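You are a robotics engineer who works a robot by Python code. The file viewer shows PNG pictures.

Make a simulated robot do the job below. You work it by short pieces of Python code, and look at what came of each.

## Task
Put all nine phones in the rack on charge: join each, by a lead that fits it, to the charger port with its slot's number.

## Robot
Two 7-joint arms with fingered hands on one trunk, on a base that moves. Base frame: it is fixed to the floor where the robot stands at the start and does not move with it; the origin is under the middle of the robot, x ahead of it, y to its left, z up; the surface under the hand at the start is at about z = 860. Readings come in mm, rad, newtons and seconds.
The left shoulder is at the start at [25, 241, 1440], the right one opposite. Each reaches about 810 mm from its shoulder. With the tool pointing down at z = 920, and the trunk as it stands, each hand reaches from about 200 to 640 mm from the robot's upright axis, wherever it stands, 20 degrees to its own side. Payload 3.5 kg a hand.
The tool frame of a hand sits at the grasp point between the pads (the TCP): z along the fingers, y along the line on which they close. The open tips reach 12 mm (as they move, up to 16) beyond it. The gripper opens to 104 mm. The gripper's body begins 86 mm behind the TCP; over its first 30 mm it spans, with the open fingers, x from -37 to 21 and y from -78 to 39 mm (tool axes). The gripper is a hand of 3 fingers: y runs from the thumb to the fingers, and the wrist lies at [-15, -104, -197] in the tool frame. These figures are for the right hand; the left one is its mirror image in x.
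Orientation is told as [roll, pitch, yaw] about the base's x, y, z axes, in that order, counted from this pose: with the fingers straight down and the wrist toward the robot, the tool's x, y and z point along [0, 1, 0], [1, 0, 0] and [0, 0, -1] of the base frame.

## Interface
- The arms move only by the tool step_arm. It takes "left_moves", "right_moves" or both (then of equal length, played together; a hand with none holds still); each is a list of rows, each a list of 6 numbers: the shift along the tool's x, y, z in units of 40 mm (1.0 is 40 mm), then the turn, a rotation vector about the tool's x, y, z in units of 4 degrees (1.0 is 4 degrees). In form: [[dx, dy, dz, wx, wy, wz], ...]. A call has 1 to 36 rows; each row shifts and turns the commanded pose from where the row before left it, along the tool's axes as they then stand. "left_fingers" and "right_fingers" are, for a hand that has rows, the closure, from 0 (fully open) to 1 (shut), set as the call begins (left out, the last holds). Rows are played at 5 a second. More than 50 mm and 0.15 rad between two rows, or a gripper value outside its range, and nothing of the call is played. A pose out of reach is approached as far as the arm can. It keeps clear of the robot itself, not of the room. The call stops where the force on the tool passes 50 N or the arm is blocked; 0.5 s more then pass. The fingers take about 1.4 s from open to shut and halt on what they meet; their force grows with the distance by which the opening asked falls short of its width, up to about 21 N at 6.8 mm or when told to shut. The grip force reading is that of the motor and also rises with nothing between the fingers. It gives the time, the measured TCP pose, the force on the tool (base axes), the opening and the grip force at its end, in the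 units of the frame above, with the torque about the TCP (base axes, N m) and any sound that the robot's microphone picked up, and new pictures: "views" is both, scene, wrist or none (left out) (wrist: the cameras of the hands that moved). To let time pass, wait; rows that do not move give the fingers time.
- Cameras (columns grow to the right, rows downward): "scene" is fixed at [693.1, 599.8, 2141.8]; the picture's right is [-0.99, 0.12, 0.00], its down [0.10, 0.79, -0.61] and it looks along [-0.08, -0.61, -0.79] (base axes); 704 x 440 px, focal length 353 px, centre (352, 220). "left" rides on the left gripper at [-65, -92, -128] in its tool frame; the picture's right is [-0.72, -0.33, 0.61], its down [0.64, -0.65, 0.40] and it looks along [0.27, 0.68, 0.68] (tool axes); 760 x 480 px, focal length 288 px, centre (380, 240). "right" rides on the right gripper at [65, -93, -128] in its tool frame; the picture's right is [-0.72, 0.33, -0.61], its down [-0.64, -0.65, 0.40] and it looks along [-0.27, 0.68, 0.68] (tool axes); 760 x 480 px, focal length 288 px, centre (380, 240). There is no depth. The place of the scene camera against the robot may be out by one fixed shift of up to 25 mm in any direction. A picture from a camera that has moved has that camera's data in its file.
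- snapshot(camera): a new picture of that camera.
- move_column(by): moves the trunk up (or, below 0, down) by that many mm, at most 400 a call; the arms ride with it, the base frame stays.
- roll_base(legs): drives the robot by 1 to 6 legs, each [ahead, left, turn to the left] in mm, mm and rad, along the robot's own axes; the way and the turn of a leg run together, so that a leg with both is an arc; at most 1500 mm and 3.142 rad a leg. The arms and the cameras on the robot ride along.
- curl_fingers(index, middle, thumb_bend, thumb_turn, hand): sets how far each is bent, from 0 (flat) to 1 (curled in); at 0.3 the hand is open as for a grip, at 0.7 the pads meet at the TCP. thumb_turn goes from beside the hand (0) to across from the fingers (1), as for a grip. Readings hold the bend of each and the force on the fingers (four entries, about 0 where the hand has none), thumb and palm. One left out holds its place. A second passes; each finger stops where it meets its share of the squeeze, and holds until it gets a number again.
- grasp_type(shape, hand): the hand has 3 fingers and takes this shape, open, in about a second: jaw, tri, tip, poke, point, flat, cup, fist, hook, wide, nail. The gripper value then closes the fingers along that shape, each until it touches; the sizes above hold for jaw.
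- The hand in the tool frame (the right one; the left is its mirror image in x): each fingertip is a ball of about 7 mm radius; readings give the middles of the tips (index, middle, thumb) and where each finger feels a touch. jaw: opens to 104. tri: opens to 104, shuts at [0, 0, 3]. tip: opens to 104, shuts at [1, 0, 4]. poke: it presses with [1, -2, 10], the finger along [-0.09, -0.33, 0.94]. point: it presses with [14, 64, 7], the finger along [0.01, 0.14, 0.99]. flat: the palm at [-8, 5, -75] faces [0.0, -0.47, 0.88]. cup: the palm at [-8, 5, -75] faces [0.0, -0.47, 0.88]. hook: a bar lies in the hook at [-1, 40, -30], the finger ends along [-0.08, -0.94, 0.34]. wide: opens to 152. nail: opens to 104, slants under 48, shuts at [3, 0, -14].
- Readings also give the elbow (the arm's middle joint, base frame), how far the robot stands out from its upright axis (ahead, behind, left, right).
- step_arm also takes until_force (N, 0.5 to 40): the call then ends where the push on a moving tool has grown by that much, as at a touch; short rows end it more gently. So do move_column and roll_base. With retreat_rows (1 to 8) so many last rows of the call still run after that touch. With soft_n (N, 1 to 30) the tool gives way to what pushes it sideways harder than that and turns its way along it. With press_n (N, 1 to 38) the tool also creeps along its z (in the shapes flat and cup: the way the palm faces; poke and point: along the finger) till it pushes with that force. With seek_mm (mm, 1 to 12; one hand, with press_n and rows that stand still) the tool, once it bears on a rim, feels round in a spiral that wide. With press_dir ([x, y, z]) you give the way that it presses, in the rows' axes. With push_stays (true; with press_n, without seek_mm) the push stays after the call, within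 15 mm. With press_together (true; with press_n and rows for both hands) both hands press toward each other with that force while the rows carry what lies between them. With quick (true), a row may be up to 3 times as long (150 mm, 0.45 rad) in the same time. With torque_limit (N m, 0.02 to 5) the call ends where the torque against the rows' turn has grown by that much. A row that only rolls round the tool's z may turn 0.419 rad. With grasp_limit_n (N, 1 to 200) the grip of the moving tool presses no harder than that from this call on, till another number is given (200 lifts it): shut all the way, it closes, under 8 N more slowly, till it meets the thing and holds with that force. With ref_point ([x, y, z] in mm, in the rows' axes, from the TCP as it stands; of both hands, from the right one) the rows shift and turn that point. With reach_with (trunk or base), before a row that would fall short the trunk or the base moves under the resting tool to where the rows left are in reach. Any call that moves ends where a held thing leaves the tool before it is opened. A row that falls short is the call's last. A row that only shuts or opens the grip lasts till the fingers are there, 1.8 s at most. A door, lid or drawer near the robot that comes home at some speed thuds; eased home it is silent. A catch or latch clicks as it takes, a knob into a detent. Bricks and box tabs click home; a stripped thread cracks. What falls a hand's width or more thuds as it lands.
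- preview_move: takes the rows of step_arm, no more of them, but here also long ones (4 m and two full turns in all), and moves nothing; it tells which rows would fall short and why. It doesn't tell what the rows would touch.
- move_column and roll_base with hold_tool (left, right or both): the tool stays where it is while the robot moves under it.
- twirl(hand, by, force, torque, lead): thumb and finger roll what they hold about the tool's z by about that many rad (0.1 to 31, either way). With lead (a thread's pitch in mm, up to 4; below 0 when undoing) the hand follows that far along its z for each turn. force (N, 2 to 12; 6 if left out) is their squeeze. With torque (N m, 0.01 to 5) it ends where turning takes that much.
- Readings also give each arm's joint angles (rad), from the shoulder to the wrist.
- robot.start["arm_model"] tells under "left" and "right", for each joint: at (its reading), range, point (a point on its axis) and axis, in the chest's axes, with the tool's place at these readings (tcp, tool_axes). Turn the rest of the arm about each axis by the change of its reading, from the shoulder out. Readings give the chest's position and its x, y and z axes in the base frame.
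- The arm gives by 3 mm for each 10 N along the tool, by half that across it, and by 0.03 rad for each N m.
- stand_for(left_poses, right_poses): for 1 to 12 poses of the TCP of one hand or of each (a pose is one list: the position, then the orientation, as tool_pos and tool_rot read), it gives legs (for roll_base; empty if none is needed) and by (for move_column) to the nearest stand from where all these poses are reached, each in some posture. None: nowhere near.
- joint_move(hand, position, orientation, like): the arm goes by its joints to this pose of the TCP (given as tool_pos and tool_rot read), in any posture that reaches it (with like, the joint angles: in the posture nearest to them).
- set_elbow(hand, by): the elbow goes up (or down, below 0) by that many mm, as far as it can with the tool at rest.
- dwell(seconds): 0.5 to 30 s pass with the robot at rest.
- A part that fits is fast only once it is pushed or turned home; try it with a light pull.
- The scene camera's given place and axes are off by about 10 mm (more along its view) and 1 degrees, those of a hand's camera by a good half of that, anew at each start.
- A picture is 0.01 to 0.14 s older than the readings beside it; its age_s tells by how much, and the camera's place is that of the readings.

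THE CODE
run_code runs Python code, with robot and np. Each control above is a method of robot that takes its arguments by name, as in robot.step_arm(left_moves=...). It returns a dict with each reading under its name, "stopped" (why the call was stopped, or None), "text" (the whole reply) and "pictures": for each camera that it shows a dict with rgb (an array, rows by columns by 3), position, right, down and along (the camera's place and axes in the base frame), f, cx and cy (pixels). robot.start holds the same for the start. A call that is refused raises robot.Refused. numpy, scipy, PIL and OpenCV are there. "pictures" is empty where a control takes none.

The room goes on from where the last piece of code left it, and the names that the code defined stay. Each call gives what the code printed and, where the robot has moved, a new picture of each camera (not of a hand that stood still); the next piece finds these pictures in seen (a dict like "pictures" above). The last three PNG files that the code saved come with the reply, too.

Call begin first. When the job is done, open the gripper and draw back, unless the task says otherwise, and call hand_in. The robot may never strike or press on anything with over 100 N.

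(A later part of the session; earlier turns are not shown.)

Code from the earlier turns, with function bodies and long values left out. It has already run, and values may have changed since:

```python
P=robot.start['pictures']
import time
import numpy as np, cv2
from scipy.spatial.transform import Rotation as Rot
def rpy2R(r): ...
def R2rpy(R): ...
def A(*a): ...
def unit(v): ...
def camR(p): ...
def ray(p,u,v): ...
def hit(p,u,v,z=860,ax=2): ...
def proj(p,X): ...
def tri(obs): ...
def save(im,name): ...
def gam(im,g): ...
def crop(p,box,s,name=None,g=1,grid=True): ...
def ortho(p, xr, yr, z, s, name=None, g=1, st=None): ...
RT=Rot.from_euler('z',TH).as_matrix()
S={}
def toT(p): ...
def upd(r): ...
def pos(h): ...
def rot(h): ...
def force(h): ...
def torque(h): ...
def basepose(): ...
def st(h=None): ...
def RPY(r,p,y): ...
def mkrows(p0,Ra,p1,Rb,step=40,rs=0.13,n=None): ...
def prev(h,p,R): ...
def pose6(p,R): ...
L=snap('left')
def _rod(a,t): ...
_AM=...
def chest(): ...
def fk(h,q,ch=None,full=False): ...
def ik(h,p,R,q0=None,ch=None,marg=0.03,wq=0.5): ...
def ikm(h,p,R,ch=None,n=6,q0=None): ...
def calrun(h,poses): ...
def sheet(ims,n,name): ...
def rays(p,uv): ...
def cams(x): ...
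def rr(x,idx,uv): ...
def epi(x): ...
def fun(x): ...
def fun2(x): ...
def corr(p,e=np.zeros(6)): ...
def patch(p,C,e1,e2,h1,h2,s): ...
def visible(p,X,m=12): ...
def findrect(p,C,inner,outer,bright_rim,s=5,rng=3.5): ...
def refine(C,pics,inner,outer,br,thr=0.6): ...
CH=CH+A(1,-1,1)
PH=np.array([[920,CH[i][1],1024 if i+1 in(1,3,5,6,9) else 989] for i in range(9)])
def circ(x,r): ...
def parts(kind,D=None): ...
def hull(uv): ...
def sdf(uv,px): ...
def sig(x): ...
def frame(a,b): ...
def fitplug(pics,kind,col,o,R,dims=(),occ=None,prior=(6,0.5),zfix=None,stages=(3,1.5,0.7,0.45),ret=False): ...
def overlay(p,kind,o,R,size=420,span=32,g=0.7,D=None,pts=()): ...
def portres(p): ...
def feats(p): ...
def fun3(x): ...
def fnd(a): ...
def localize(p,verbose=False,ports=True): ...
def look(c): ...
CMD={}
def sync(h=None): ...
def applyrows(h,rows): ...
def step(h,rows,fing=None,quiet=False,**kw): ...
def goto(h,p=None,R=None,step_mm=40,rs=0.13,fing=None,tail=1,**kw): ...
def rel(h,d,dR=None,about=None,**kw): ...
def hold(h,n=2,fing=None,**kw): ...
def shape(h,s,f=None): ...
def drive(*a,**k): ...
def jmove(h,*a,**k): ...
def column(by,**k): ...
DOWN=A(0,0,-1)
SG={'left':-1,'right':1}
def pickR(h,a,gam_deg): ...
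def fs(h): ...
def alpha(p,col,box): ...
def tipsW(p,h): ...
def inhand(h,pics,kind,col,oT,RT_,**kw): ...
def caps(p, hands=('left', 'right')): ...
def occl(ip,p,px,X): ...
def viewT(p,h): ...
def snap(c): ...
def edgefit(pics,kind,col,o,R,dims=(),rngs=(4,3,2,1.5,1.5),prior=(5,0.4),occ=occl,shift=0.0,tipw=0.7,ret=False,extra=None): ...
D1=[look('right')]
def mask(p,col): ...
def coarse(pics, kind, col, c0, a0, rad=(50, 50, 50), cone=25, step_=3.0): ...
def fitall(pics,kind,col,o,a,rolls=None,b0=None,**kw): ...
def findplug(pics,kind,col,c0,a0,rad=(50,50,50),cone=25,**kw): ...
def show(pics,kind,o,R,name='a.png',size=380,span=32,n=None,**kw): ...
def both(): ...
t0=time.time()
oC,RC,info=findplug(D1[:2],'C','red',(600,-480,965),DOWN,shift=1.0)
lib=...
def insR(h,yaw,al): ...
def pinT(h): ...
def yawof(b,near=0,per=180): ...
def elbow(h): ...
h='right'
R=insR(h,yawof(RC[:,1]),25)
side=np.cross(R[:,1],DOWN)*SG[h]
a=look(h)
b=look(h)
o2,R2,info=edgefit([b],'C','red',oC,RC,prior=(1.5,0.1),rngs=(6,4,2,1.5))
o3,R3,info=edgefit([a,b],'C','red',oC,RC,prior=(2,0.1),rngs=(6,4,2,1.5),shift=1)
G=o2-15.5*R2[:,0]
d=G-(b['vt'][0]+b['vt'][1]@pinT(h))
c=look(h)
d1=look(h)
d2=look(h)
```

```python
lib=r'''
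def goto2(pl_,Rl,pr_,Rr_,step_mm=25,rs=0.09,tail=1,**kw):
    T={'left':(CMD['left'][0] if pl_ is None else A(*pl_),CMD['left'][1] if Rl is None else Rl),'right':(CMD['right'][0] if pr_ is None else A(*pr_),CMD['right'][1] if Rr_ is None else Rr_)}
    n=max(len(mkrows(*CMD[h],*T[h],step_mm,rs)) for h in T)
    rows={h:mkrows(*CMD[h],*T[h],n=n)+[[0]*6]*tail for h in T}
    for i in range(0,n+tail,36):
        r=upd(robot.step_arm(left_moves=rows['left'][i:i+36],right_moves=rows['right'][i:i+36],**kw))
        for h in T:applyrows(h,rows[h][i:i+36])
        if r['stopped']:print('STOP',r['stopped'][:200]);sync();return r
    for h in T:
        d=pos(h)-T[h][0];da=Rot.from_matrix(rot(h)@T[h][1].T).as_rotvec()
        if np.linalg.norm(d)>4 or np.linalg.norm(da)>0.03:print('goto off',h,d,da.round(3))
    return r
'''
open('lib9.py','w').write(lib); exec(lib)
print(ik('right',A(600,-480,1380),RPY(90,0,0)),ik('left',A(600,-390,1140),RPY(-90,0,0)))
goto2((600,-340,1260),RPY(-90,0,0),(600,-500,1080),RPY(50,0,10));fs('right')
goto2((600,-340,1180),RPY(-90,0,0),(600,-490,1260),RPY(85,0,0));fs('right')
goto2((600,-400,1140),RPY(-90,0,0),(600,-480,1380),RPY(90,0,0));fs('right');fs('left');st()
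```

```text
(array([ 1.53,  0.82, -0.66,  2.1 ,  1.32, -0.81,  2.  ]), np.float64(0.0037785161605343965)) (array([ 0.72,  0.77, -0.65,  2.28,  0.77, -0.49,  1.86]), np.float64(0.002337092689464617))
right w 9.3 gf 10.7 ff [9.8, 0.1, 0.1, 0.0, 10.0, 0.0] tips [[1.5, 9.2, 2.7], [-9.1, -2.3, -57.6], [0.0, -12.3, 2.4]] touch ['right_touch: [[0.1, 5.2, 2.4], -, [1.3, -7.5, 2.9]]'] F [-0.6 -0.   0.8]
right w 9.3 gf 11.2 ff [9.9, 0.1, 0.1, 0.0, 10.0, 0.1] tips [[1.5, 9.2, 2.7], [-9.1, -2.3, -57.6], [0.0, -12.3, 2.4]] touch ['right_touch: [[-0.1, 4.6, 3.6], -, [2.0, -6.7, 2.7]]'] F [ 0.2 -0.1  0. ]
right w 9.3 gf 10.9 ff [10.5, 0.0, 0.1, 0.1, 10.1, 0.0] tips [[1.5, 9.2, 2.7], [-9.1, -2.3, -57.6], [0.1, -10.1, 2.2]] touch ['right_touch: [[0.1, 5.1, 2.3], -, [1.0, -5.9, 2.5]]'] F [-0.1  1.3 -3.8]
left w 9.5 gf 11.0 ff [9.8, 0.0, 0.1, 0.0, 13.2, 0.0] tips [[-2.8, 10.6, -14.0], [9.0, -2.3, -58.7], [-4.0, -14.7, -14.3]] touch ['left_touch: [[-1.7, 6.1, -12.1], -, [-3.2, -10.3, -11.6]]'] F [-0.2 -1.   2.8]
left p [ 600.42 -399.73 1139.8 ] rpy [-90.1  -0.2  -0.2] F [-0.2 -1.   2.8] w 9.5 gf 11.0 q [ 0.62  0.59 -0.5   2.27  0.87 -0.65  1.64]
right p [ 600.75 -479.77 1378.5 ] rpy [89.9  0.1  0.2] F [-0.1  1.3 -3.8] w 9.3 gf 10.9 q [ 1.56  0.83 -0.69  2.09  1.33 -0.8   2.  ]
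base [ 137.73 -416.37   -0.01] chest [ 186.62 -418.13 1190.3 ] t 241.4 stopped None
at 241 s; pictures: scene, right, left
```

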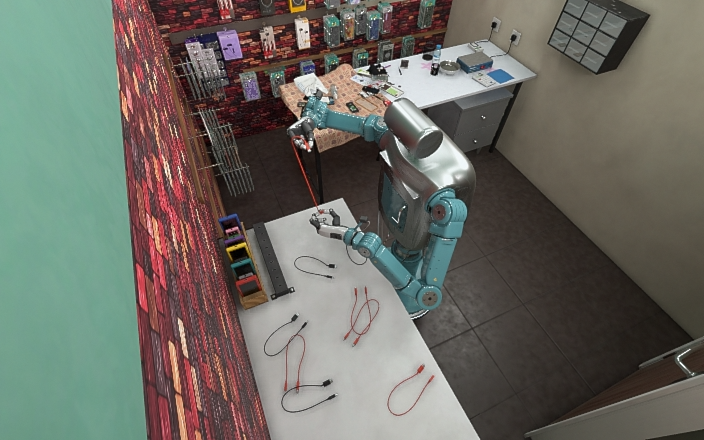

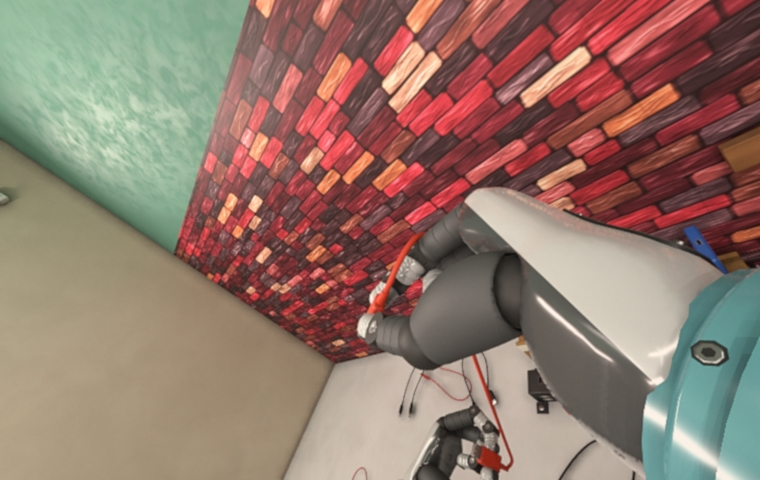

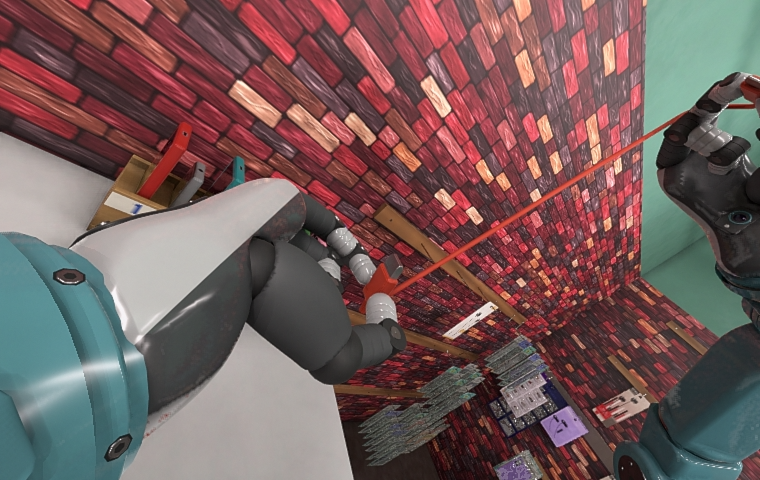

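```python
rel('left',(20,-50,20),step_mm=10);fs('left');fs('right')
hold('left',4,0.55);fs('left')
goto('left',(620,-340,1160),RPY(-90,0,0),step_mm=20)
shape('left','tip',0.68)
goto('left',(620,-360,1040),RPY(-25,0,0),tail=10);fs('right')
```

```text
left w 9.6 gf 11.1 ff [10.5, 0.0, 0.0, 0.0, 11.5, 0.1] tips [[-3.9, 11.2, -13.2], [9.0, -2.3, -58.7], [-3.3, -14.9, -15.5]] touch ['left_touch: [[-2.7, 6.9, -12.2], -, [-3.6, -9.1, -12.8]]'] F [-0.1 -0.4 -1.2]
right w 9.3 gf 11.0 ff [10.3, 0.0, 0.0, 0.0, 10.2, 0.0] tips [[1.5, 9.2, 2.7], [-9.1, -2.3, -57.6], [0.1, -10.1, 2.2]] touch ['right_touch: [[0.3, 5.5, 3.6], -, [1.2, -6.5, 2.4]]'] F [ 0.1  0.5 -0.1]
left w 47.5 gf 0.1 ff [0.0, 0.0, 0.1, 0.0, 0.0, 0.1] tips [[-0.9, 30.2, -13.8], [9.0, -3.4, -46.9], [-0.9, -31.0, -13.5]] touch [] F [-0.3 -0.1  0.1]
right w 9.3 gf 11.0 ff [10.2, 0.0, 0.0, 0.0, 10.2, 0.0] tips [[1.5, 9.2, 2.7], [-9.1, -2.3, -57.6], [0.1, -10.1, 2.2]] touch ['right_touch: [[0.8, 4.6, 3.1], -, [0.1, -6.8, 3.0]]'] F [-0.1  0.7 -0.1]
at 255 s; pictures: scene, left
```

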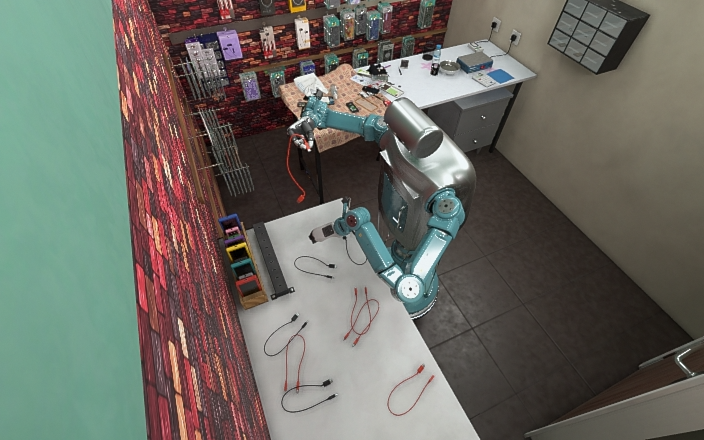

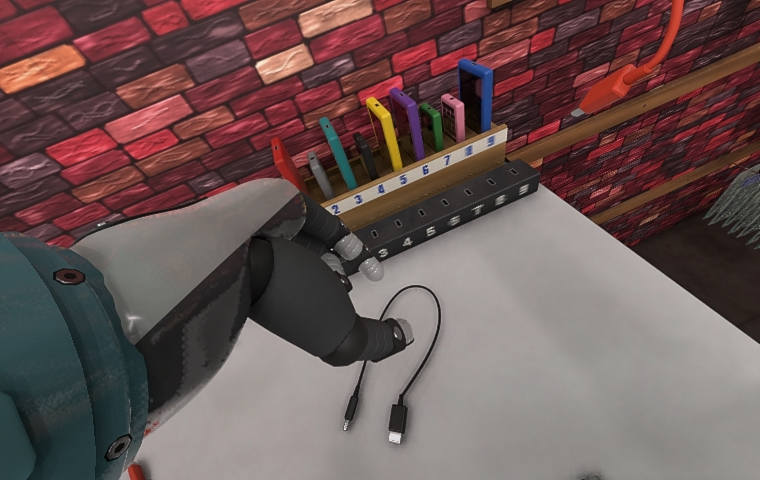

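```python
rel('right',(0,0,-90),step_mm=10,tail=10);fs('right')
D1=[look('left')]
goto('left',(690,-370,1020),RPY(-25,0,-35),tail=4);D1.append(look('left'))
oA,RA,info=findplug(D1,'A','red',(630,-480,1010),DOWN,rad=(60,60,60),cone=62,shift=1.0);print(oA,RA.T,info)
show(D1,'A',oA,RA)
```

```text
right w 9.3 gf 10.8 ff [10.1, 0.0, 0.0, 0.1, 10.1, 0.1] tips [[1.5, 9.2, 2.7], [-9.1, -2.3, -57.6], [0.1, -10.1, 2.2]] touch ['right_touch: [[1.2, 5.0, 3.3], -, [-0.3, -7.0, 2.9]]'] F [ 1.3 -0.3  0.4]
[ 644.59 -512.82 1009.69] [[ 0.73 -0.01 -0.69]
 [-0.37  0.84 -0.4 ]
 [ 0.58  0.55  0.61]] {'n': 222, 'med': 0.16, 'good': 206, 'sh': [[1.2, 0.9], [-0.8, -0.1]], 'alt': [206, 204, 204, 204], 'coarse': 0.93}
at 261 s; pictures: scene, right, left, a.png
```

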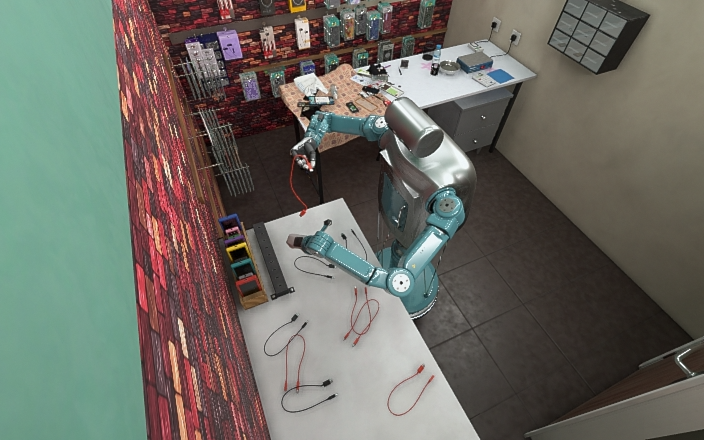

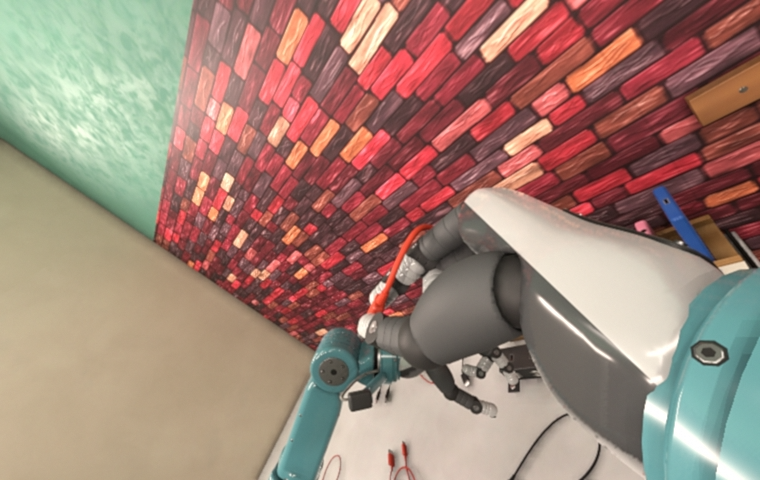

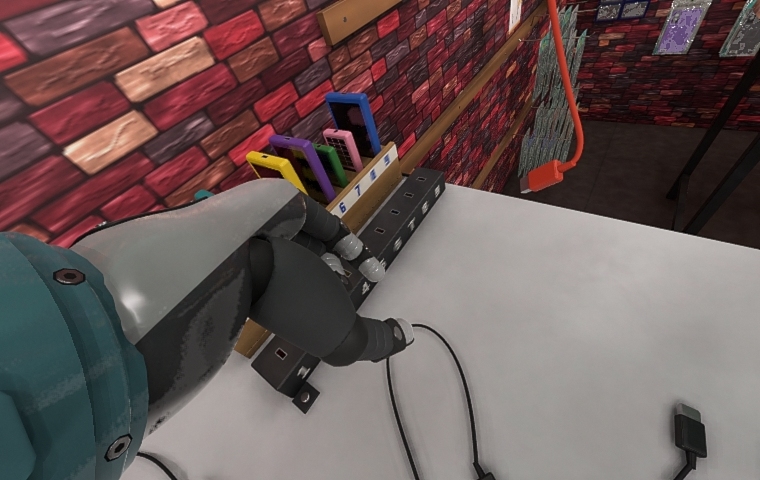

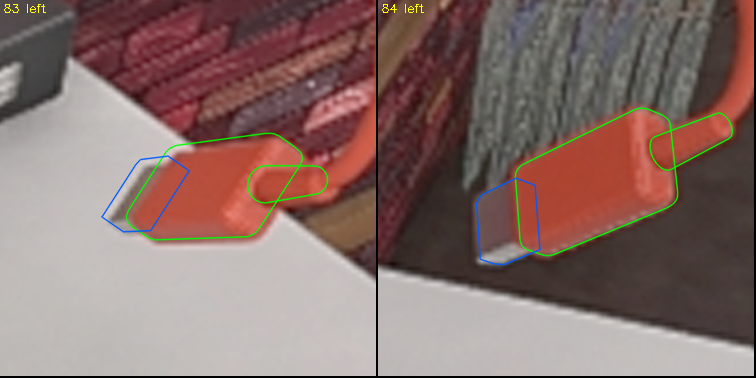

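```python
lib=r'''
def Rz(d): return Rot.from_euler('z',np.radians(d)).as_matrix()
def graspR(h,a,side,al):
    # side: unit vector across the plug, from the hand toward the plug
    al=np.radians(al);z=a*np.cos(al)+side*np.sin(al);x=SG[h]*(side*np.cos(al)-a*np.sin(al));return np.c_[x,np.cross(z,x),z]
def reach(h,p,R,q0=None,ch=None):
    p=np.array(p,float);q=np.array(S[h+'_joint angles']) if q0 is None else q0
    p0,Ra=fk(h,q,ch);rv=Rot.from_matrix(R@Ra.T).as_rotvec()
    for t in(0.33,0.66,1):q,e=ik(h,p0+(p-p0)*t,Rot.from_rotvec(rv*t).as_matrix()@Ra,q,ch)
    m=_AM[h]['rng'];mg=np.minimum(q-m[:,0],m[:,1]-q);pts=fk(h,q,ch,True)[2]
    return dict(e=round(float(e),1),mg=round(float(mg.min()),2),j=int(mg.argmin()),q=q.round(2),el=pts[3].round(),wr=pts[5].round())
'''
open('lib10.py','w').write(lib); exec(lib)
G=oA-16*RA[:,0];a=RA[:,0];c=RA[:,2]*np.sign(RA[2,2])
for ang in(-40,-55,-70,-85):
    G2=A(690,-520,1020);R=graspR('left',Rz(ang)@a,Rz(ang)@c,25)
    print(ang,reach('left',G2,R));print('   ',reach('right',G2+Rz(ang)@(CMD['right'][0]-G),Rz(ang)@CMD['right'][1]))
```

```text
-40 {'e': 0.0, 'mg': 0.03, 'j': 1, 'q': array([ 0.82, -0.37, -0.95,  1.51, -0.6 , -1.78,  2.7 ]), 'el': array([ 392., -309.,  990.]), 'wr': array([ 491., -535., 1121.])}
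    {'e': 0.0, 'mg': 0.27, 'j': 3, 'q': array([ 1.33,  0.49, -0.83,  2.25,  0.16, -1.45,  2.5 ]), 'el': array([ 469., -782., 1107.]), 'wr': array([ 479., -558., 1274.])}
-55 {'e': 0.0, 'mg': 0.14, 'j': 1, 'q': array([ 0.74, -0.26, -0.88,  1.71, -0.47, -1.62,  2.46]), 'el': array([ 385., -278.,  966.]), 'wr': array([ 494., -483., 1121.])}
    {'e': 0.0, 'mg': 0.26, 'j': 5, 'q': array([ 1.42,  0.34, -0.96,  2.16, -0.07, -1.75,  2.56]), 'el': array([ 490., -737., 1123.]), 'wr': array([ 476., -502., 1274.])}
-70 {'e': 0.0, 'mg': 0.27, 'j': 1, 'q': array([ 0.75, -0.13, -0.82,  1.81, -0.19, -1.48,  2.27]), 'el': array([ 393., -238.,  959.]), 'wr': array([ 510., -434., 1121.])}
    {'e': 0.0, 'mg': 0.03, 'j': 5, 'q': array([ 1.49,  0.19, -1.07,  2.  , -0.25, -1.98,  2.59]), 'el': array([ 502., -692., 1140.]), 'wr': array([ 488., -447., 1274.])}
-85 {'e': 0.0, 'mg': 0.4, 'j': 1, 'q': array([ 0.8 ,  0.  , -0.77,  1.83,  0.15, -1.33,  2.09]), 'el': array([ 409., -198.,  965.]), 'wr': array([ 539., -390., 1121.])}
    {'e': 0.0, 'mg': 0.03, 'j': 5, 'q': array([ 1.32, -0.09, -0.89,  1.77, -0.75, -1.98,  2.32]), 'el': array([ 488., -610., 1094.]), 'wr': array([ 514., -397., 1274.])}
at 261 s; pictures: none, as the robot has not moved
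```

```python
goto('left',(620,-330,1000),RPY(-30,0,0))
G2=A(680,-520,980);ang=-45
goto('right',G2+Rz(ang)@(CMD['right'][0]-G),Rz(ang)@CMD['right'][1],step_mm=8,rs=0.05,tail=12);fs('right')
goto('left',(650,-400,1000),RPY(-30,0,0),tail=3);D1=[look('left')]
goto('left',(700,-420,990),RPY(-30,-10,-35),tail=4);D1.append(look('left'))
oA,RA,info=findplug(D1,'A','red',G2,Rz(ang)@a,rad=(40,40,40),cone=25,shift=1.0);print(oA,RA.T,info)
show(D1,'A',oA,RA)
G=oA-15*RA[:,0];b=RA[:,1]*-np.sign(RA[1,1]);R=graspR('left',RA[:,0],b,40);print(R.T,reach('left',G,R))
```

```text
right w 9.3 gf 11.2 ff [10.2, 0.0, 0.1, 0.0, 10.3, 0.0] tips [[1.5, 9.2, 2.7], [-9.1, -2.3, -57.6], [0.1, -10.1, 2.2]] touch ['right_touch: [[0.6, 5.1, 3.7], -, [0.7, -6.6, 3.1]]'] F [-0.1  0.  -0.2]
[ 688.1  -533.53  963.58] [[ 0.52 -0.49 -0.69]
 [-0.32 -0.87  0.38]
 [-0.79  0.02 -0.61]] {'n': 94, 'med': 0.12, 'good': 90, 'sh': [[-0.2, 1.0], [-0.1, -0.9]], 'alt': [90, 90, 88, 47], 'coarse': 0.83}
[[ 0.58  0.35 -0.74]
 [ 0.79 -0.02  0.61]
 [ 0.2  -0.94 -0.29]] {'e': 0.0, 'mg': 0.64, 'j': 1, 'q': array([ 0.69,  0.24, -0.92,  1.54,  1.  ,  0.01,  0.41]), 'el': array([ 378., -128.,  944.]), 'wr': array([ 568., -334.,  956.])}
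at 275 s; pictures: scene, right, left, a.png
```

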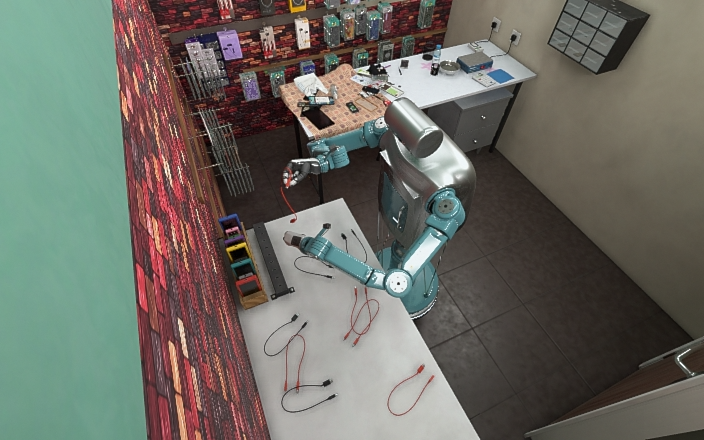

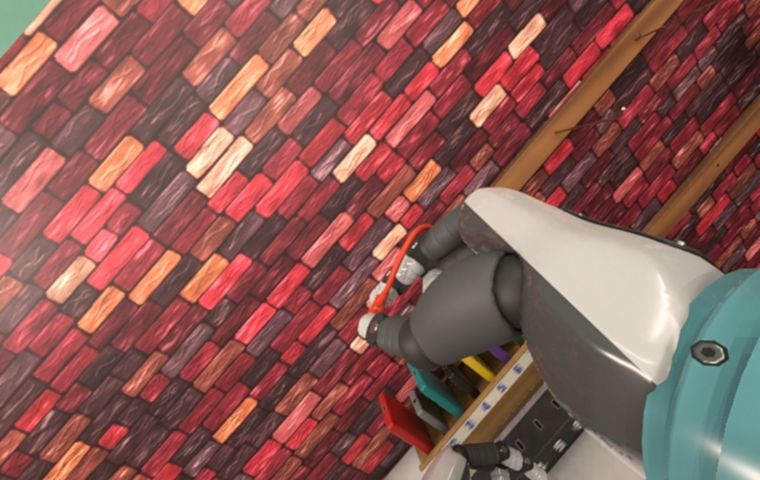

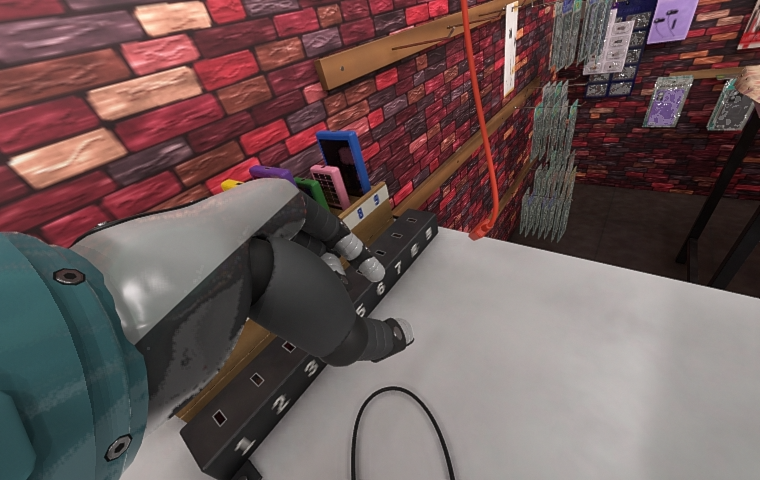

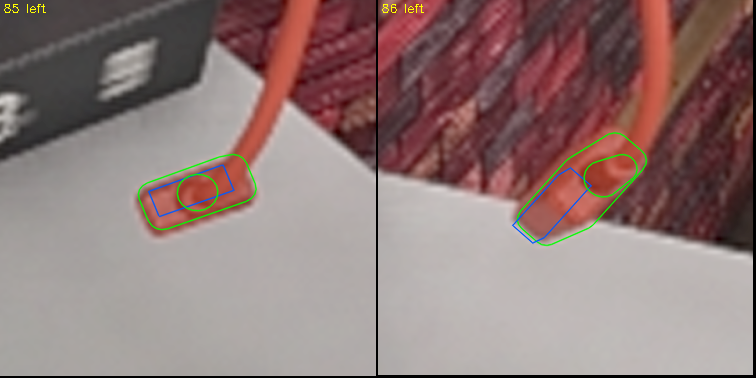

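```python
lib=r'''
def near(h,kind,col,o,Rp,side,al,back=15.5,first=60):
    R=graspR(h,Rp[:,0],side,al);G=o-back*Rp[:,0];ap=unit(side*0.8+R[:,2]*0.4)
    goto(h,G-R@pinT(h)-ap*first,R,tail=3);a=look(h)
    goto(h,G-R@pinT(h)-side*22,R,step_mm=15,tail=5);b=look(h)
    o3,R3,i3=edgefit([a,b],kind,col,o,Rp,prior=(2,0.15),rngs=(7,5,3,2,1.5),shift=1)
    o2,R2,i2=edgefit([b],kind,col,o3,R3,prior=(1.0,0.05),rngs=(3,2,1.5))
    print('near: moved',o2-o,np.degrees(Rot.from_matrix(R2@Rp.T).as_rotvec()).round(0),i3,i2)
    return o2,R2,[a,b]
def grab(h,kind,o,Rp,b,back=15.5,lim=11):
    d=o-back*Rp[:,0]-(b['vt'][0]+b['vt'][1]@pinT(h));print('go in',d)
    rel(h,d,step_mm=8,tail=3);c=look(h)
    hold(h,4,1.0,grasp_limit_n=5);fs(h)
    hold(h,3,1.0,grasp_limit_n=lim);fs(h);d2=look(h)
    return [c,d2]
'''
open('lib11.py','w').write(lib); exec(lib)
rel('right',(0,0,50),step_mm=8,tail=6)
hold('left',2,0.72)
oA2,RA2,ps=near('left','A','red',oA+A(0,0,50),RA,b,40)
show(ps,'A',oA2,RA2,size=450,span=45,pts=tipsW(ps[1],'left'));print(elbow('left'))
```

```text
near: moved [-5.33  5.13  3.59] [-1. -1. -2.] {'n': 189, 'med': 0.19, 'good': 162, 'sh': [[-0.5, 0.0], [0.6, 0.1]]} {'n': 96, 'med': 0.21, 'good': 81}
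[ 371.83 -128.21  941.  ]
at 288 s; pictures: scene, right, left, a.png
```

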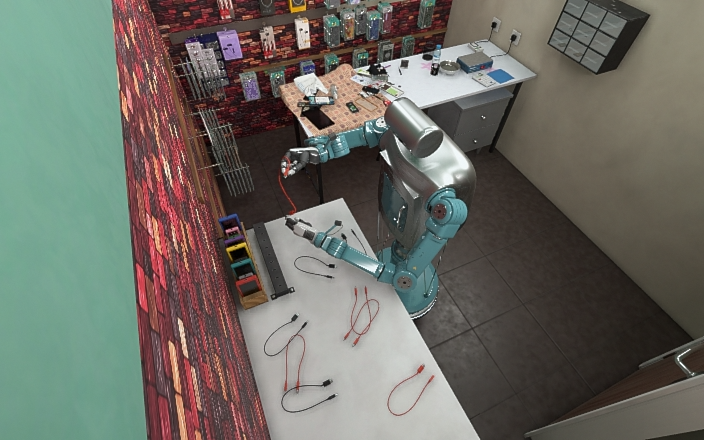

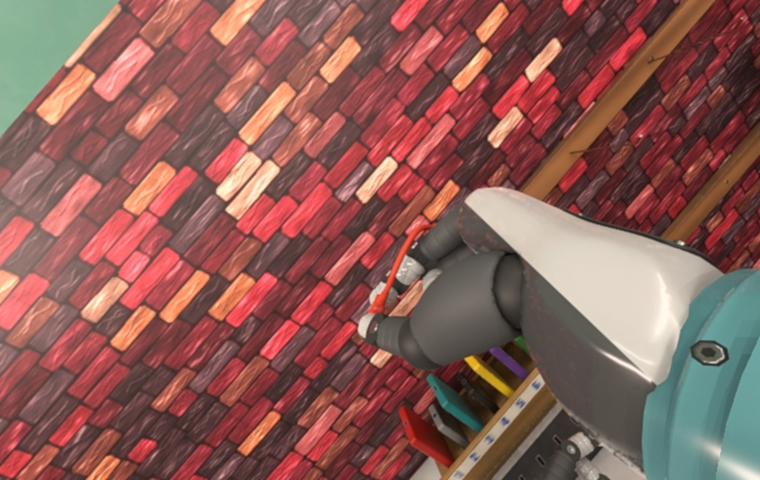

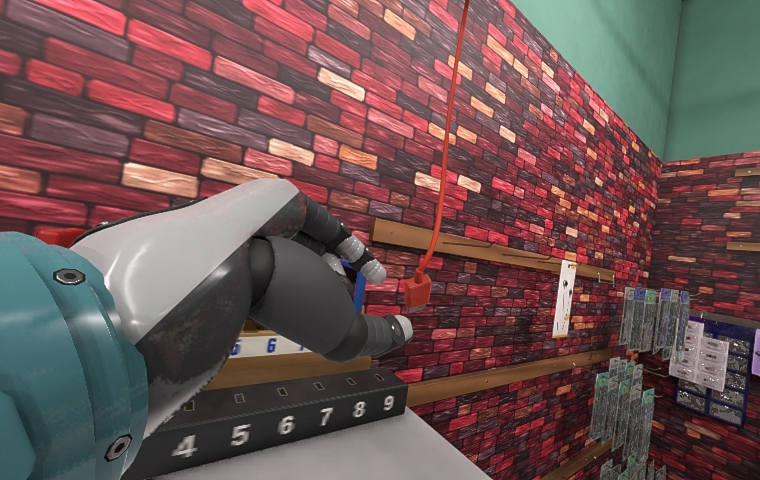

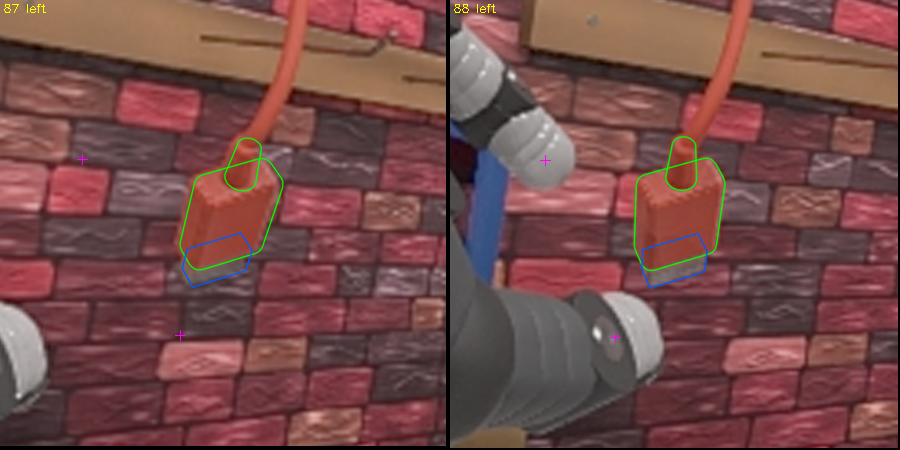

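```python
def moved(p,d):
    q=dict(p);q['position']=p['position']+d;q.pop('hands',None);return q
o3,R3,i3=edgefit([moved(p,A(0,0,50)) for p in D1]+ps,'A','red',oA2,RA2,prior=(4,0.15),rngs=(7,5,3,2,1.5),shift=1.5);print(o3,i3)
oA3,RA3,i2=edgefit([ps[1]],'A','red',o3,R3,prior=(0.4,0.05),rngs=(3,2,1.5));print(oA3,oA2,i2)
ps2=grab('left','A',oA3,RA3,ps[1])
show(ps2,'A',oA3,RA3,size=450,span=35,pts=tipsW(ps2[1],'left'))
```

```text
[ 684.86 -529.76 1017.1 ] {'n': 283, 'med': 0.19, 'good': 244, 'sh': [[1.2, -0.0], [-1.6, -1.1], [-0.1, 0.6], [0.7, 0.8]]}
[ 684.3  -529.88 1016.8 ] [ 682.77 -528.4  1017.17] {'n': 94, 'med': 0.26, 'good': 80}
go in [-10.8  -13.73  11.58]
left w 1.3 gf 5.2 ff [5.7, 0.0, 0.0, 0.0, 5.8, 0.0] tips [[-1.0, 6.4, 3.7], [8.5, -2.3, -54.6], [0.2, -12.0, 3.4]] touch ['left_touch: [[-1.2, 2.1, 3.5], -, [-0.5, -6.0, 3.0]]'] F [-0.2 -0.2 -0.1]
left w 1.2 gf 10.7 ff [10.7, 0.0, 0.1, 0.0, 10.8, 0.0] tips [[-2.1, 6.3, 4.6], [9.5, -3.4, -58.3], [-0.1, -10.9, 2.5]] touch ['left_touch: [[-1.6, 1.8, 3.8], -, [-0.9, -5.9, 2.5]]'] F [ 0.9  0.3 -0.8]
at 297 s; pictures: scene, left, a.png
```

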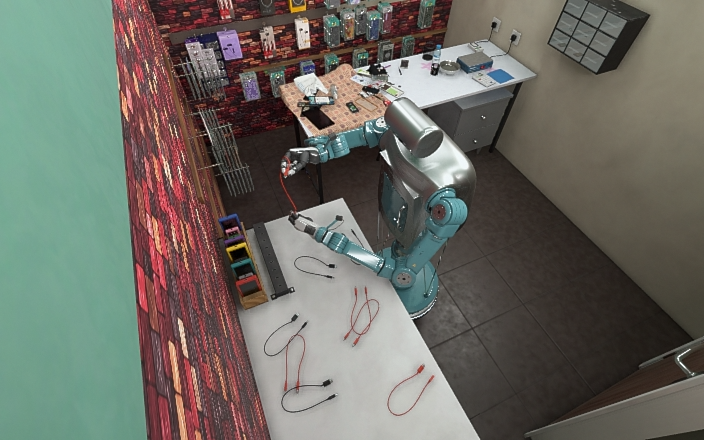

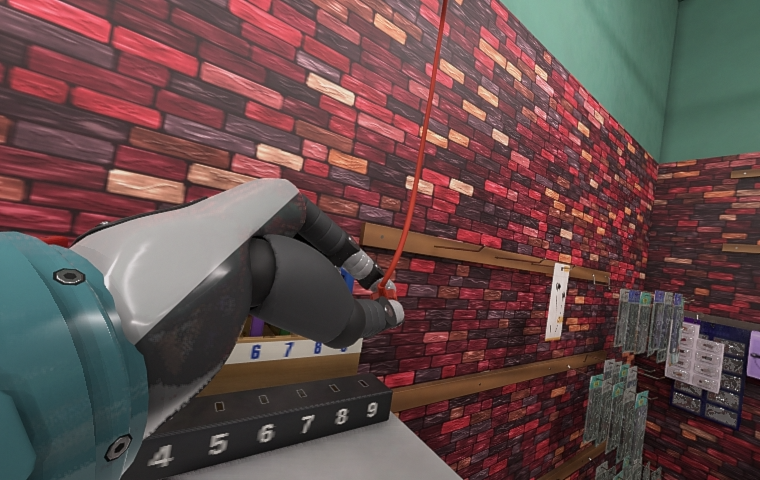

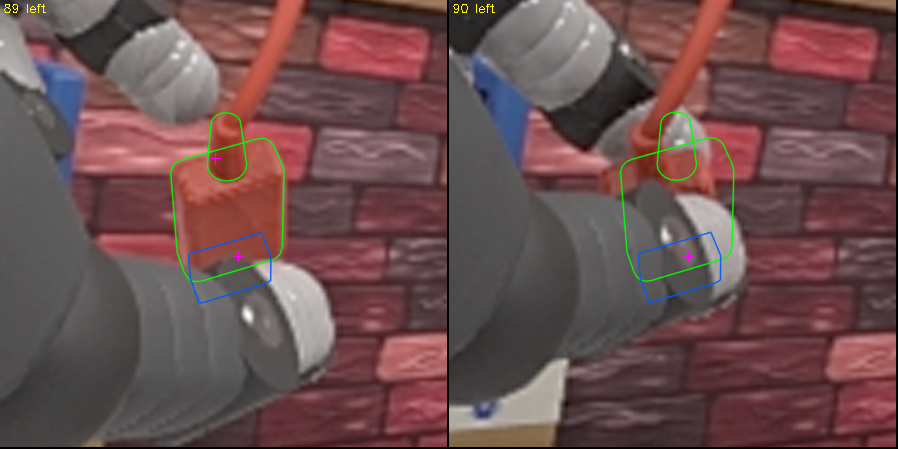

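```python
goto2((670,-470,1040),insR('left',0,50),(660,-610,1180),RPY(60,0,-15));fs('left');fs('right')
def measure(C0=(660,-480,1020),al=(40,25),seq=((0,0,70),(-30,30,50),(30,-30,-50),(0,0,-70))):
    out=[]
    for yl,yr,dz in seq:
        C=A(*C0)
        goto2(C+A(0,70,dz/2),insR('left',yl,al[0]),C+A(0,-70,-dz/2),insR('right',yr,al[1]),tail=3)
        out.append(both())
    return out
M=measure(seq=((0,0,-70),(30,30,-40),(-30,-30,40),(0,0,70)))
print([(a['nloc'],b['nloc']) for a,b in M]);fs('left');fs('right')
sheet([cv2.resize(p['rgb'],None,fx=.55,fy=.55,interpolation=cv2.INTER_AREA) for k in (0,1) for m in M for p in [m[k]]],4,'a.png')
```

```text
left w 1.2 gf 11.5 ff [10.7, 0.0, 0.0, 0.0, 10.8, 0.1] tips [[-2.1, 6.3, 4.6], [8.7, -1.9, -58.5], [-1.8, -11.6, 2.8]] touch ['left_touch: [[-1.5, 2.0, 3.2], -, [-1.5, -5.1, 2.8]]'] F [0.1 0.1 0. ]
right w 9.3 gf 11.1 ff [10.2, 0.0, 0.1, 0.1, 10.2, 0.1] tips [[1.5, 9.2, 2.7], [-9.1, -2.3, -57.6], [0.1, -10.1, 2.2]] touch ['right_touch: [[0.8, 6.0, 2.8], -, [0.7, -7.2, 3.0]]'] F [-0.6 -0.1  0.3]
[(326, 587), (443, 457), (338, 295), (544, 337)]
left w 1.1 gf 10.8 ff [10.8, 0.1, 0.0, 0.0, 10.9, 0.1] tips [[-2.1, 6.3, 4.6], [8.7, -1.9, -58.5], [-1.2, -11.0, 2.2]] touch ['left_touch: [[-2.1, 2.1, 4.1], -, [-1.1, -5.4, 3.1]]'] F [ 0.7 -0.4 -0.8]
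right w 9.3 gf 11.1 ff [10.3, 0.1, 0.0, 0.1, 10.2, 0.0] tips [[1.5, 9.2, 2.7], [-9.1, -2.3, -57.6], [0.1, -10.1, 2.2]] touch ['right_touch: [[0.7, 3.9, 3.1], -, [-0.8, -7.4, 3.6]]'] F [-0.3 -0.3  0.5]
at 312 s; pictures: scene, right, left, a.png
```

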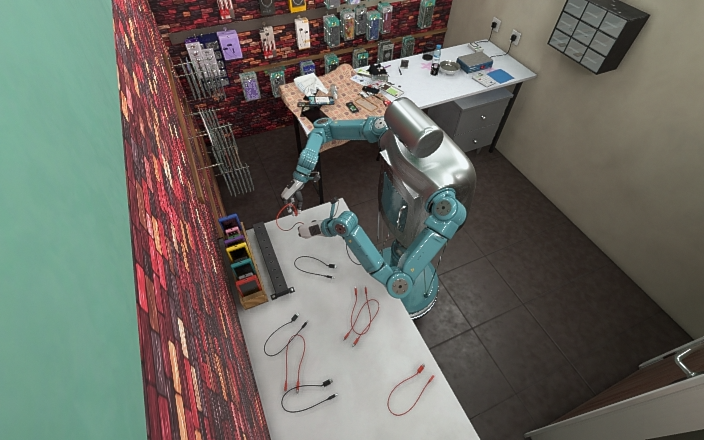

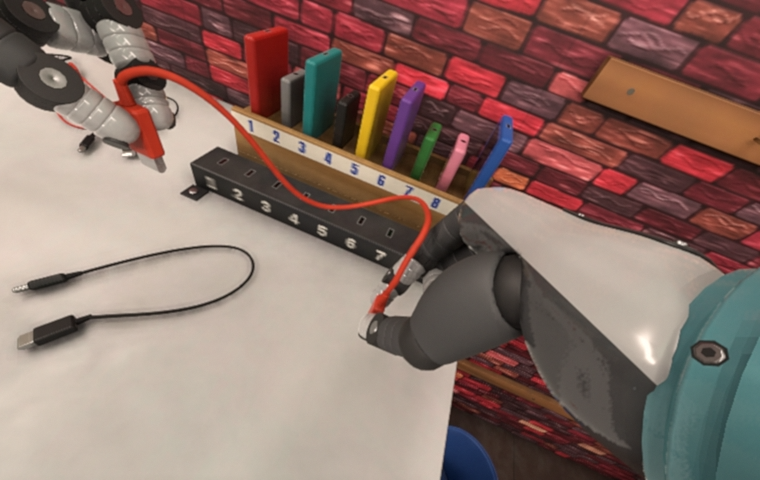

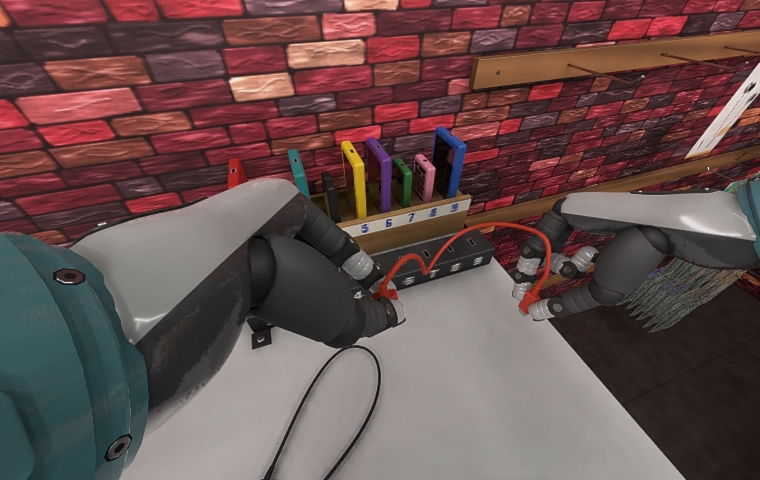

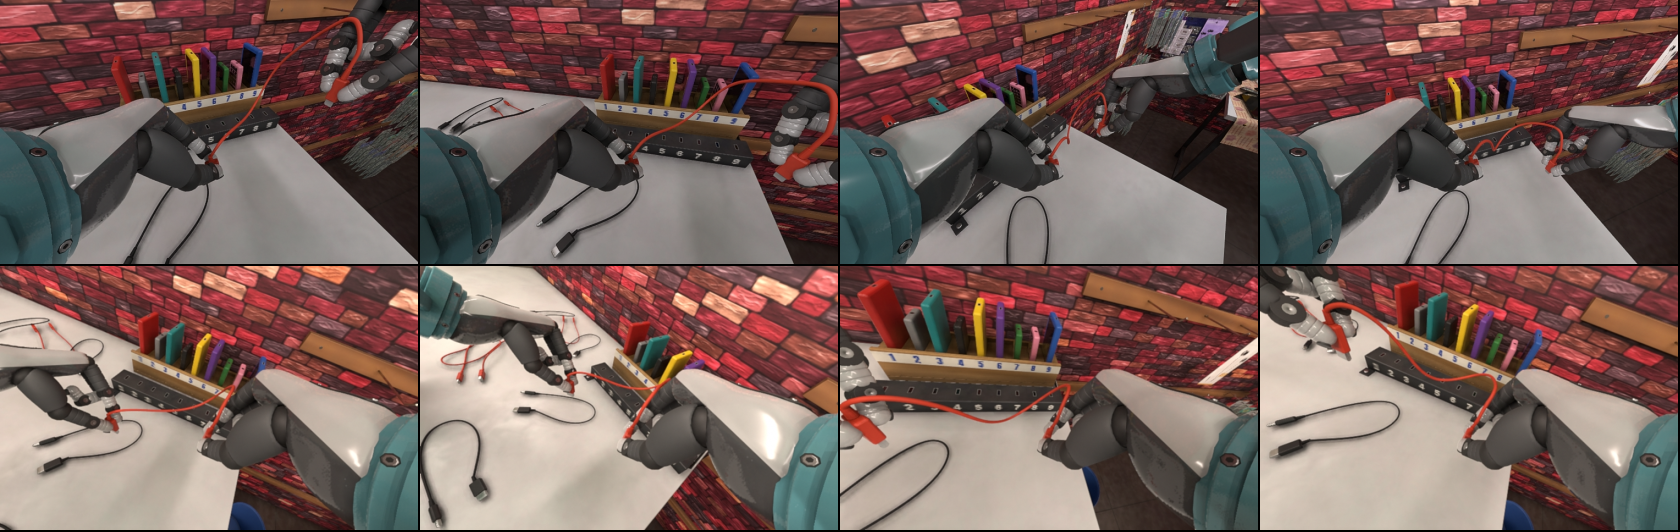

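```python
lib=r'''
HOLD={}
def nominal(h,al,across,back=15.5):
    a=A(-SG[h]*np.sin(np.radians(al)),0,np.cos(np.radians(al)));b=A(0,1,0) if across=='W' else np.cross(a,[0,1,0]);return pinT(h)+back*a,frame(a,b)
def fithand(h,M,kind,col,o,Rp,rngs=(7,5,3,2,1.5,1.5),prior=(4,0.4),k=None):
    qs=[viewT(m[1 if h=='left' else 0],h) for m in M]
    o,Rp,info=edgefit(qs,kind,col,o,Rp,rngs=rngs,prior=prior,shift=0.6)
    HOLD[h]=dict(kind=kind,col=col,o=o,R=Rp);a=Rp[:,0]
    print(h,'o',o,'al %.1f tilt_y %.1f'%(np.degrees(np.arctan2(-SG[h]*a[0],a[2])),np.degrees(np.arcsin(a[1]))),'b',Rp[:,1],'pinch in plug',Rp.T@(pinT(h)-o),info)
    return [overlay(q,kind,o,Rp,size=330,span=26) for q in qs]
'''
open('lib12.py','w').write(lib); exec(lib)
ims=fithand('left',M,'A','red',*nominal('left',40,'T'))+fithand('right',M,'C','red',*nominal('right',25,'W'))
sheet(ims,4,'a.png')
```

```text
left o [10.05 -1.76 16.38] al 34.8 tilt_y -2.7 b [-0.82 -0.13  0.56] pinch in plug [-16.18   1.64   0.27] {'n': 279, 'med': 0.15, 'good': 229, 'sh': [[0.2, 0.0], [0.0, 0.0], [0.1, 0.4], [-0.3, -0.4]]}
right o [-4.27 -0.82 13.67] al 23.0 tilt_y -2.2 b [0.09 0.99 0.08] pinch in plug [-10.73  -1.01  -0.75] {'n': 261, 'med': 0.16, 'good': 245, 'sh': [[0.1, -0.0], [0.0, -0.2], [0.0, 0.2], [0.1, 0.4]]}
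at 312 s; pictures: a.png
```

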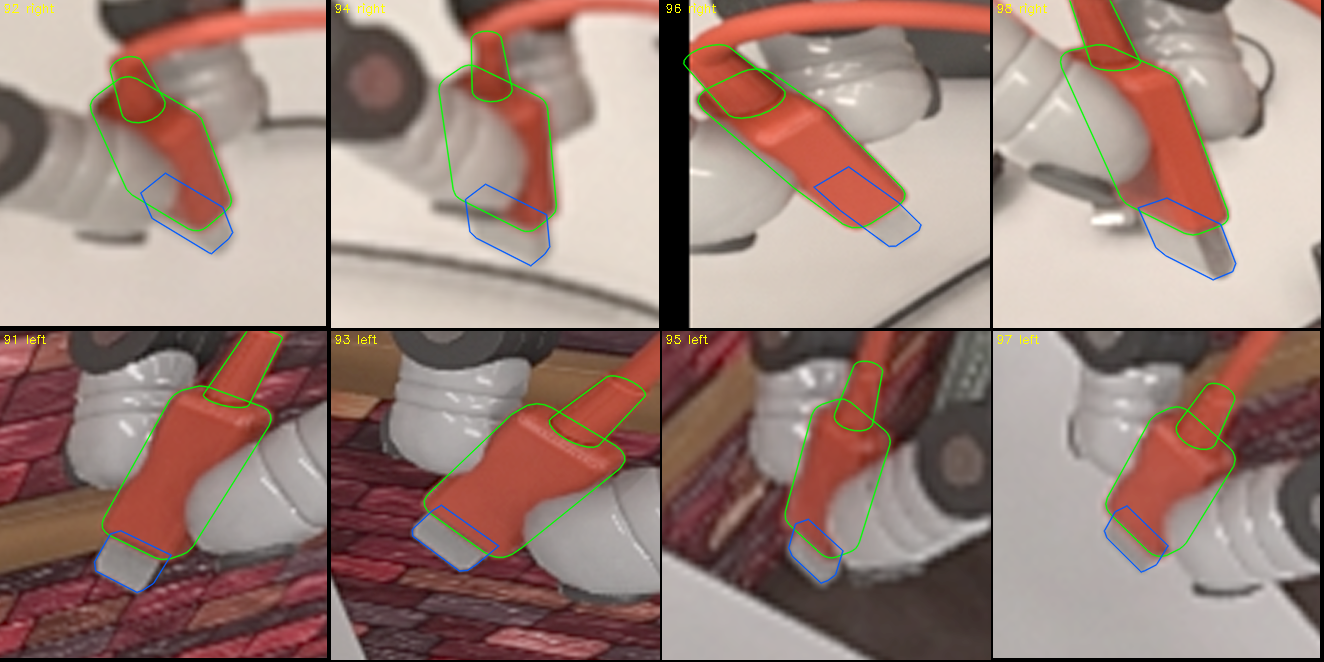

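```python
lib=r'''
def seat(h,port,yaw_pref,dz=0):
    # tool pose that puts the held plug's shoulder dz above the port
    H=HOLD[h];best=None
    for ang in ((0,180) if H['kind']!='B' else [yaw_pref-yawof((frame(DOWN,(1,0,0))@H['R'].T)[:,1],0,360)]):
        R=Rz(ang)@frame(DOWN,(1,0,0))@H['R'].T;c=R[:,1]@(Rz(yaw_pref)[:,0])
        if best is None or c>best[0]:best=(c,R)
    R=best[1];return port+A(0,0,dz)-R@H['o'],R
def plugW(h,vt=None):
    tp,tR=vt or (pos(h),rot(h));H=HOLD[h];return tp+tR@H['o'],tR@H['R']
def chestat(u,w,a,z=None):
    cp,cR=chest();b=basepose();Rr_=Rz(np.degrees(a-b[2]));return A(u,w,0)+Rr_@(cp-A(b[0],b[1],0)),Rr_@cR
'''
open('lib13.py','w').write(lib); exec(lib)
p,R=seat('left',CH[0],90);print(p,R.T)
p2,R2=seat('right',PH[0],0);print(p2,R2.T)
for b in [(137,-416,0),(160,-416,0),(160,-330,0),(160,-250,0),(160,-250,0.25),(160,-330,.25),(160,-330,.4),(160,-200,.4)]:
    ch=chestat(*b);print(b);print('  L',reach('left',p,R,ch=ch));print('  R',reach('right',p2,R2,ch=ch))
```

```text
[ 815.57 -305.28  916.33] [[-0.82 -0.08 -0.57]
 [-0.13  0.99  0.05]
 [ 0.56  0.11 -0.82]]
[ 921.78 -307.57 1037.26] [[ 0.09  0.92  0.39]
 [ 0.99 -0.12  0.04]
 [ 0.08  0.38 -0.92]]
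(137, -416, 0)
  L {'e': 0.0, 'mg': 0.11, 'j': 1, 'q': array([ 1.3 , -0.29, -0.86,  0.48, -0.22, -1.66,  2.5 ]), 'el': array([ 472., -284., 1094.]), 'wr': array([ 707., -433., 1065.])}
  R {'e': 55.7, 'mg': 0.06, 'j': 1, 'q': array([ 1.69, -0.34, -1.47,  0.2 ,  1.19, -0.66,  0.94]), 'el': array([ 481., -530., 1187.]), 'wr': array([ 735., -412., 1184.])}
(160, -416, 0)
  L {'e': 0.0, 'mg': 0.18, 'j': 5, 'q': array([ 1.18, -0.2 , -0.86,  0.79, -0.27, -1.83,  2.46]), 'el': array([ 488., -258., 1058.]), 'wr': array([ 707., -433., 1065.])}
  R {'e': 39.1, 'mg': 0.05, 'j': 1, 'q': array([ 1.7 , -0.35, -1.44,  0.2 ,  1.19, -0.72,  0.93]), 'el': array([ 502., -526., 1190.]), 'wr': array([ 754., -405., 1191.])}
(160, -330, 0)
  L {'e': 16.7, 'mg': 0.03, 'j': 1, 'q': array([ 1.45, -0.37, -1.57,  0.47,  0.54, -1.68,  2.76]), 'el': array([ 490., -226., 1121.]), 'wr': array([ 690., -415., 1068.])}
  R {'e': 14.2, 'mg': 0.16, 'j': 3, 'q': array([ 1.7 , -0.23, -1.2 ,  0.2 ,  1.12, -0.81,  0.7 ]), 'el': array([ 517., -477., 1196.]), 'wr': array([ 782., -389., 1202.])}
(160, -250, 0)
  L {'e': 56.1, 'mg': 0.03, 'j': 1, 'q': array([ 1.45, -0.37, -1.57,  0.63,  0.55, -1.67,  2.85]), 'el': array([ 490., -146., 1121.]), 'wr': array([ 658., -365., 1076.])}
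  R {'e': 0.0, 'mg': 0.28, 'j': 3, 'q': array([ 1.66, -0.05, -1.02,  0.31,  1.04, -0.91,  0.57]), 'el': array([ 529., -450., 1191.]), 'wr': array([ 801., -385., 1209.])}
(160, -250, 0.25)
  L {'e': 112.5, 'mg': 0.03, 'j': 1, 'q': array([ 1.41, -0.37, -1.57,  0.91,  0.47, -1.52,  2.82]), 'el': array([ 451.,  -68., 1109.]), 'wr': array([ 614., -293., 1077.])}
  R {'e': 0.0, 'mg': 0.89, 'j': 5, 'q': array([ 1.48,  0.57, -1.04,  1.13,  0.93, -1.11,  0.98]), 'el': array([ 577., -539., 1143.]), 'wr': array([ 801., -385., 1209.])}
(160, -330, 0.25)
  L {'e': 70.6, 'mg': 0.03, 'j': 1, 'q': array([ 1.42, -0.37, -1.57,  0.79,  0.47, -1.57,  2.76]), 'el': array([ 452., -148., 1113.]), 'wr': array([ 640., -352., 1074.])}
  R {'e': 0.0, 'mg': 0.77, 'j': 1, 'q': array([ 1.53,  0.36, -1.08,  0.97,  0.85, -1.11,  1.06]), 'el': array([ 587., -556., 1151.]), 'wr': array([ 801., -385., 1209.])}
(160, -330, 0.4)
  L {'e': 105.3, 'mg': 0.03, 'j': 1, 'q': array([ 1.39, -0.37, -1.57,  0.93,  0.41, -1.46,  2.74]), 'el': array([ 419., -108., 1104.]), 'wr': array([ 608., -311., 1072.])}
  R {'e': 0.0, 'mg': 0.82, 'j': 5, 'q': array([ 1.45,  0.65, -1.03,  1.25,  0.83, -1.19,  1.17]), 'el': array([ 611., -579., 1139.]), 'wr': array([ 801., -385., 1209.])}
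(160, -200, 0.4)
  L {'e': 176.2, 'mg': 0.03, 'j': 1, 'q': array([ 1.34, -0.37, -1.57,  1.08,  0.38, -1.36,  2.8 ]), 'el': array([ 414.,   21., 1091.]), 'wr': array([ 573., -209., 1069.])}
  R {'e': 0.0, 'mg': 0.89, 'j': 5, 'q': array([ 1.36,  0.97, -0.95,  1.38,  1.02, -1.12,  0.99]), 'el': array([ 578., -540., 1140.]), 'wr': array([ 801., -385., 1209.])}
at 312 s; pictures: none, as the robot has not moved
```

```python
L0=toT(P['left']);L0['cam']='left';corr(L0);R0p=toT(P['right']);R0p['cam']='right';corr(R0p);corr(L)
sheet([ortho(L0,(350,1020),(-680,330),863,1.2,st=50),ortho(L,(350,700),(-680,330),861,1.2,st=50)],1,'a.png')
```

```text
at 312 s; pictures: a.png
```

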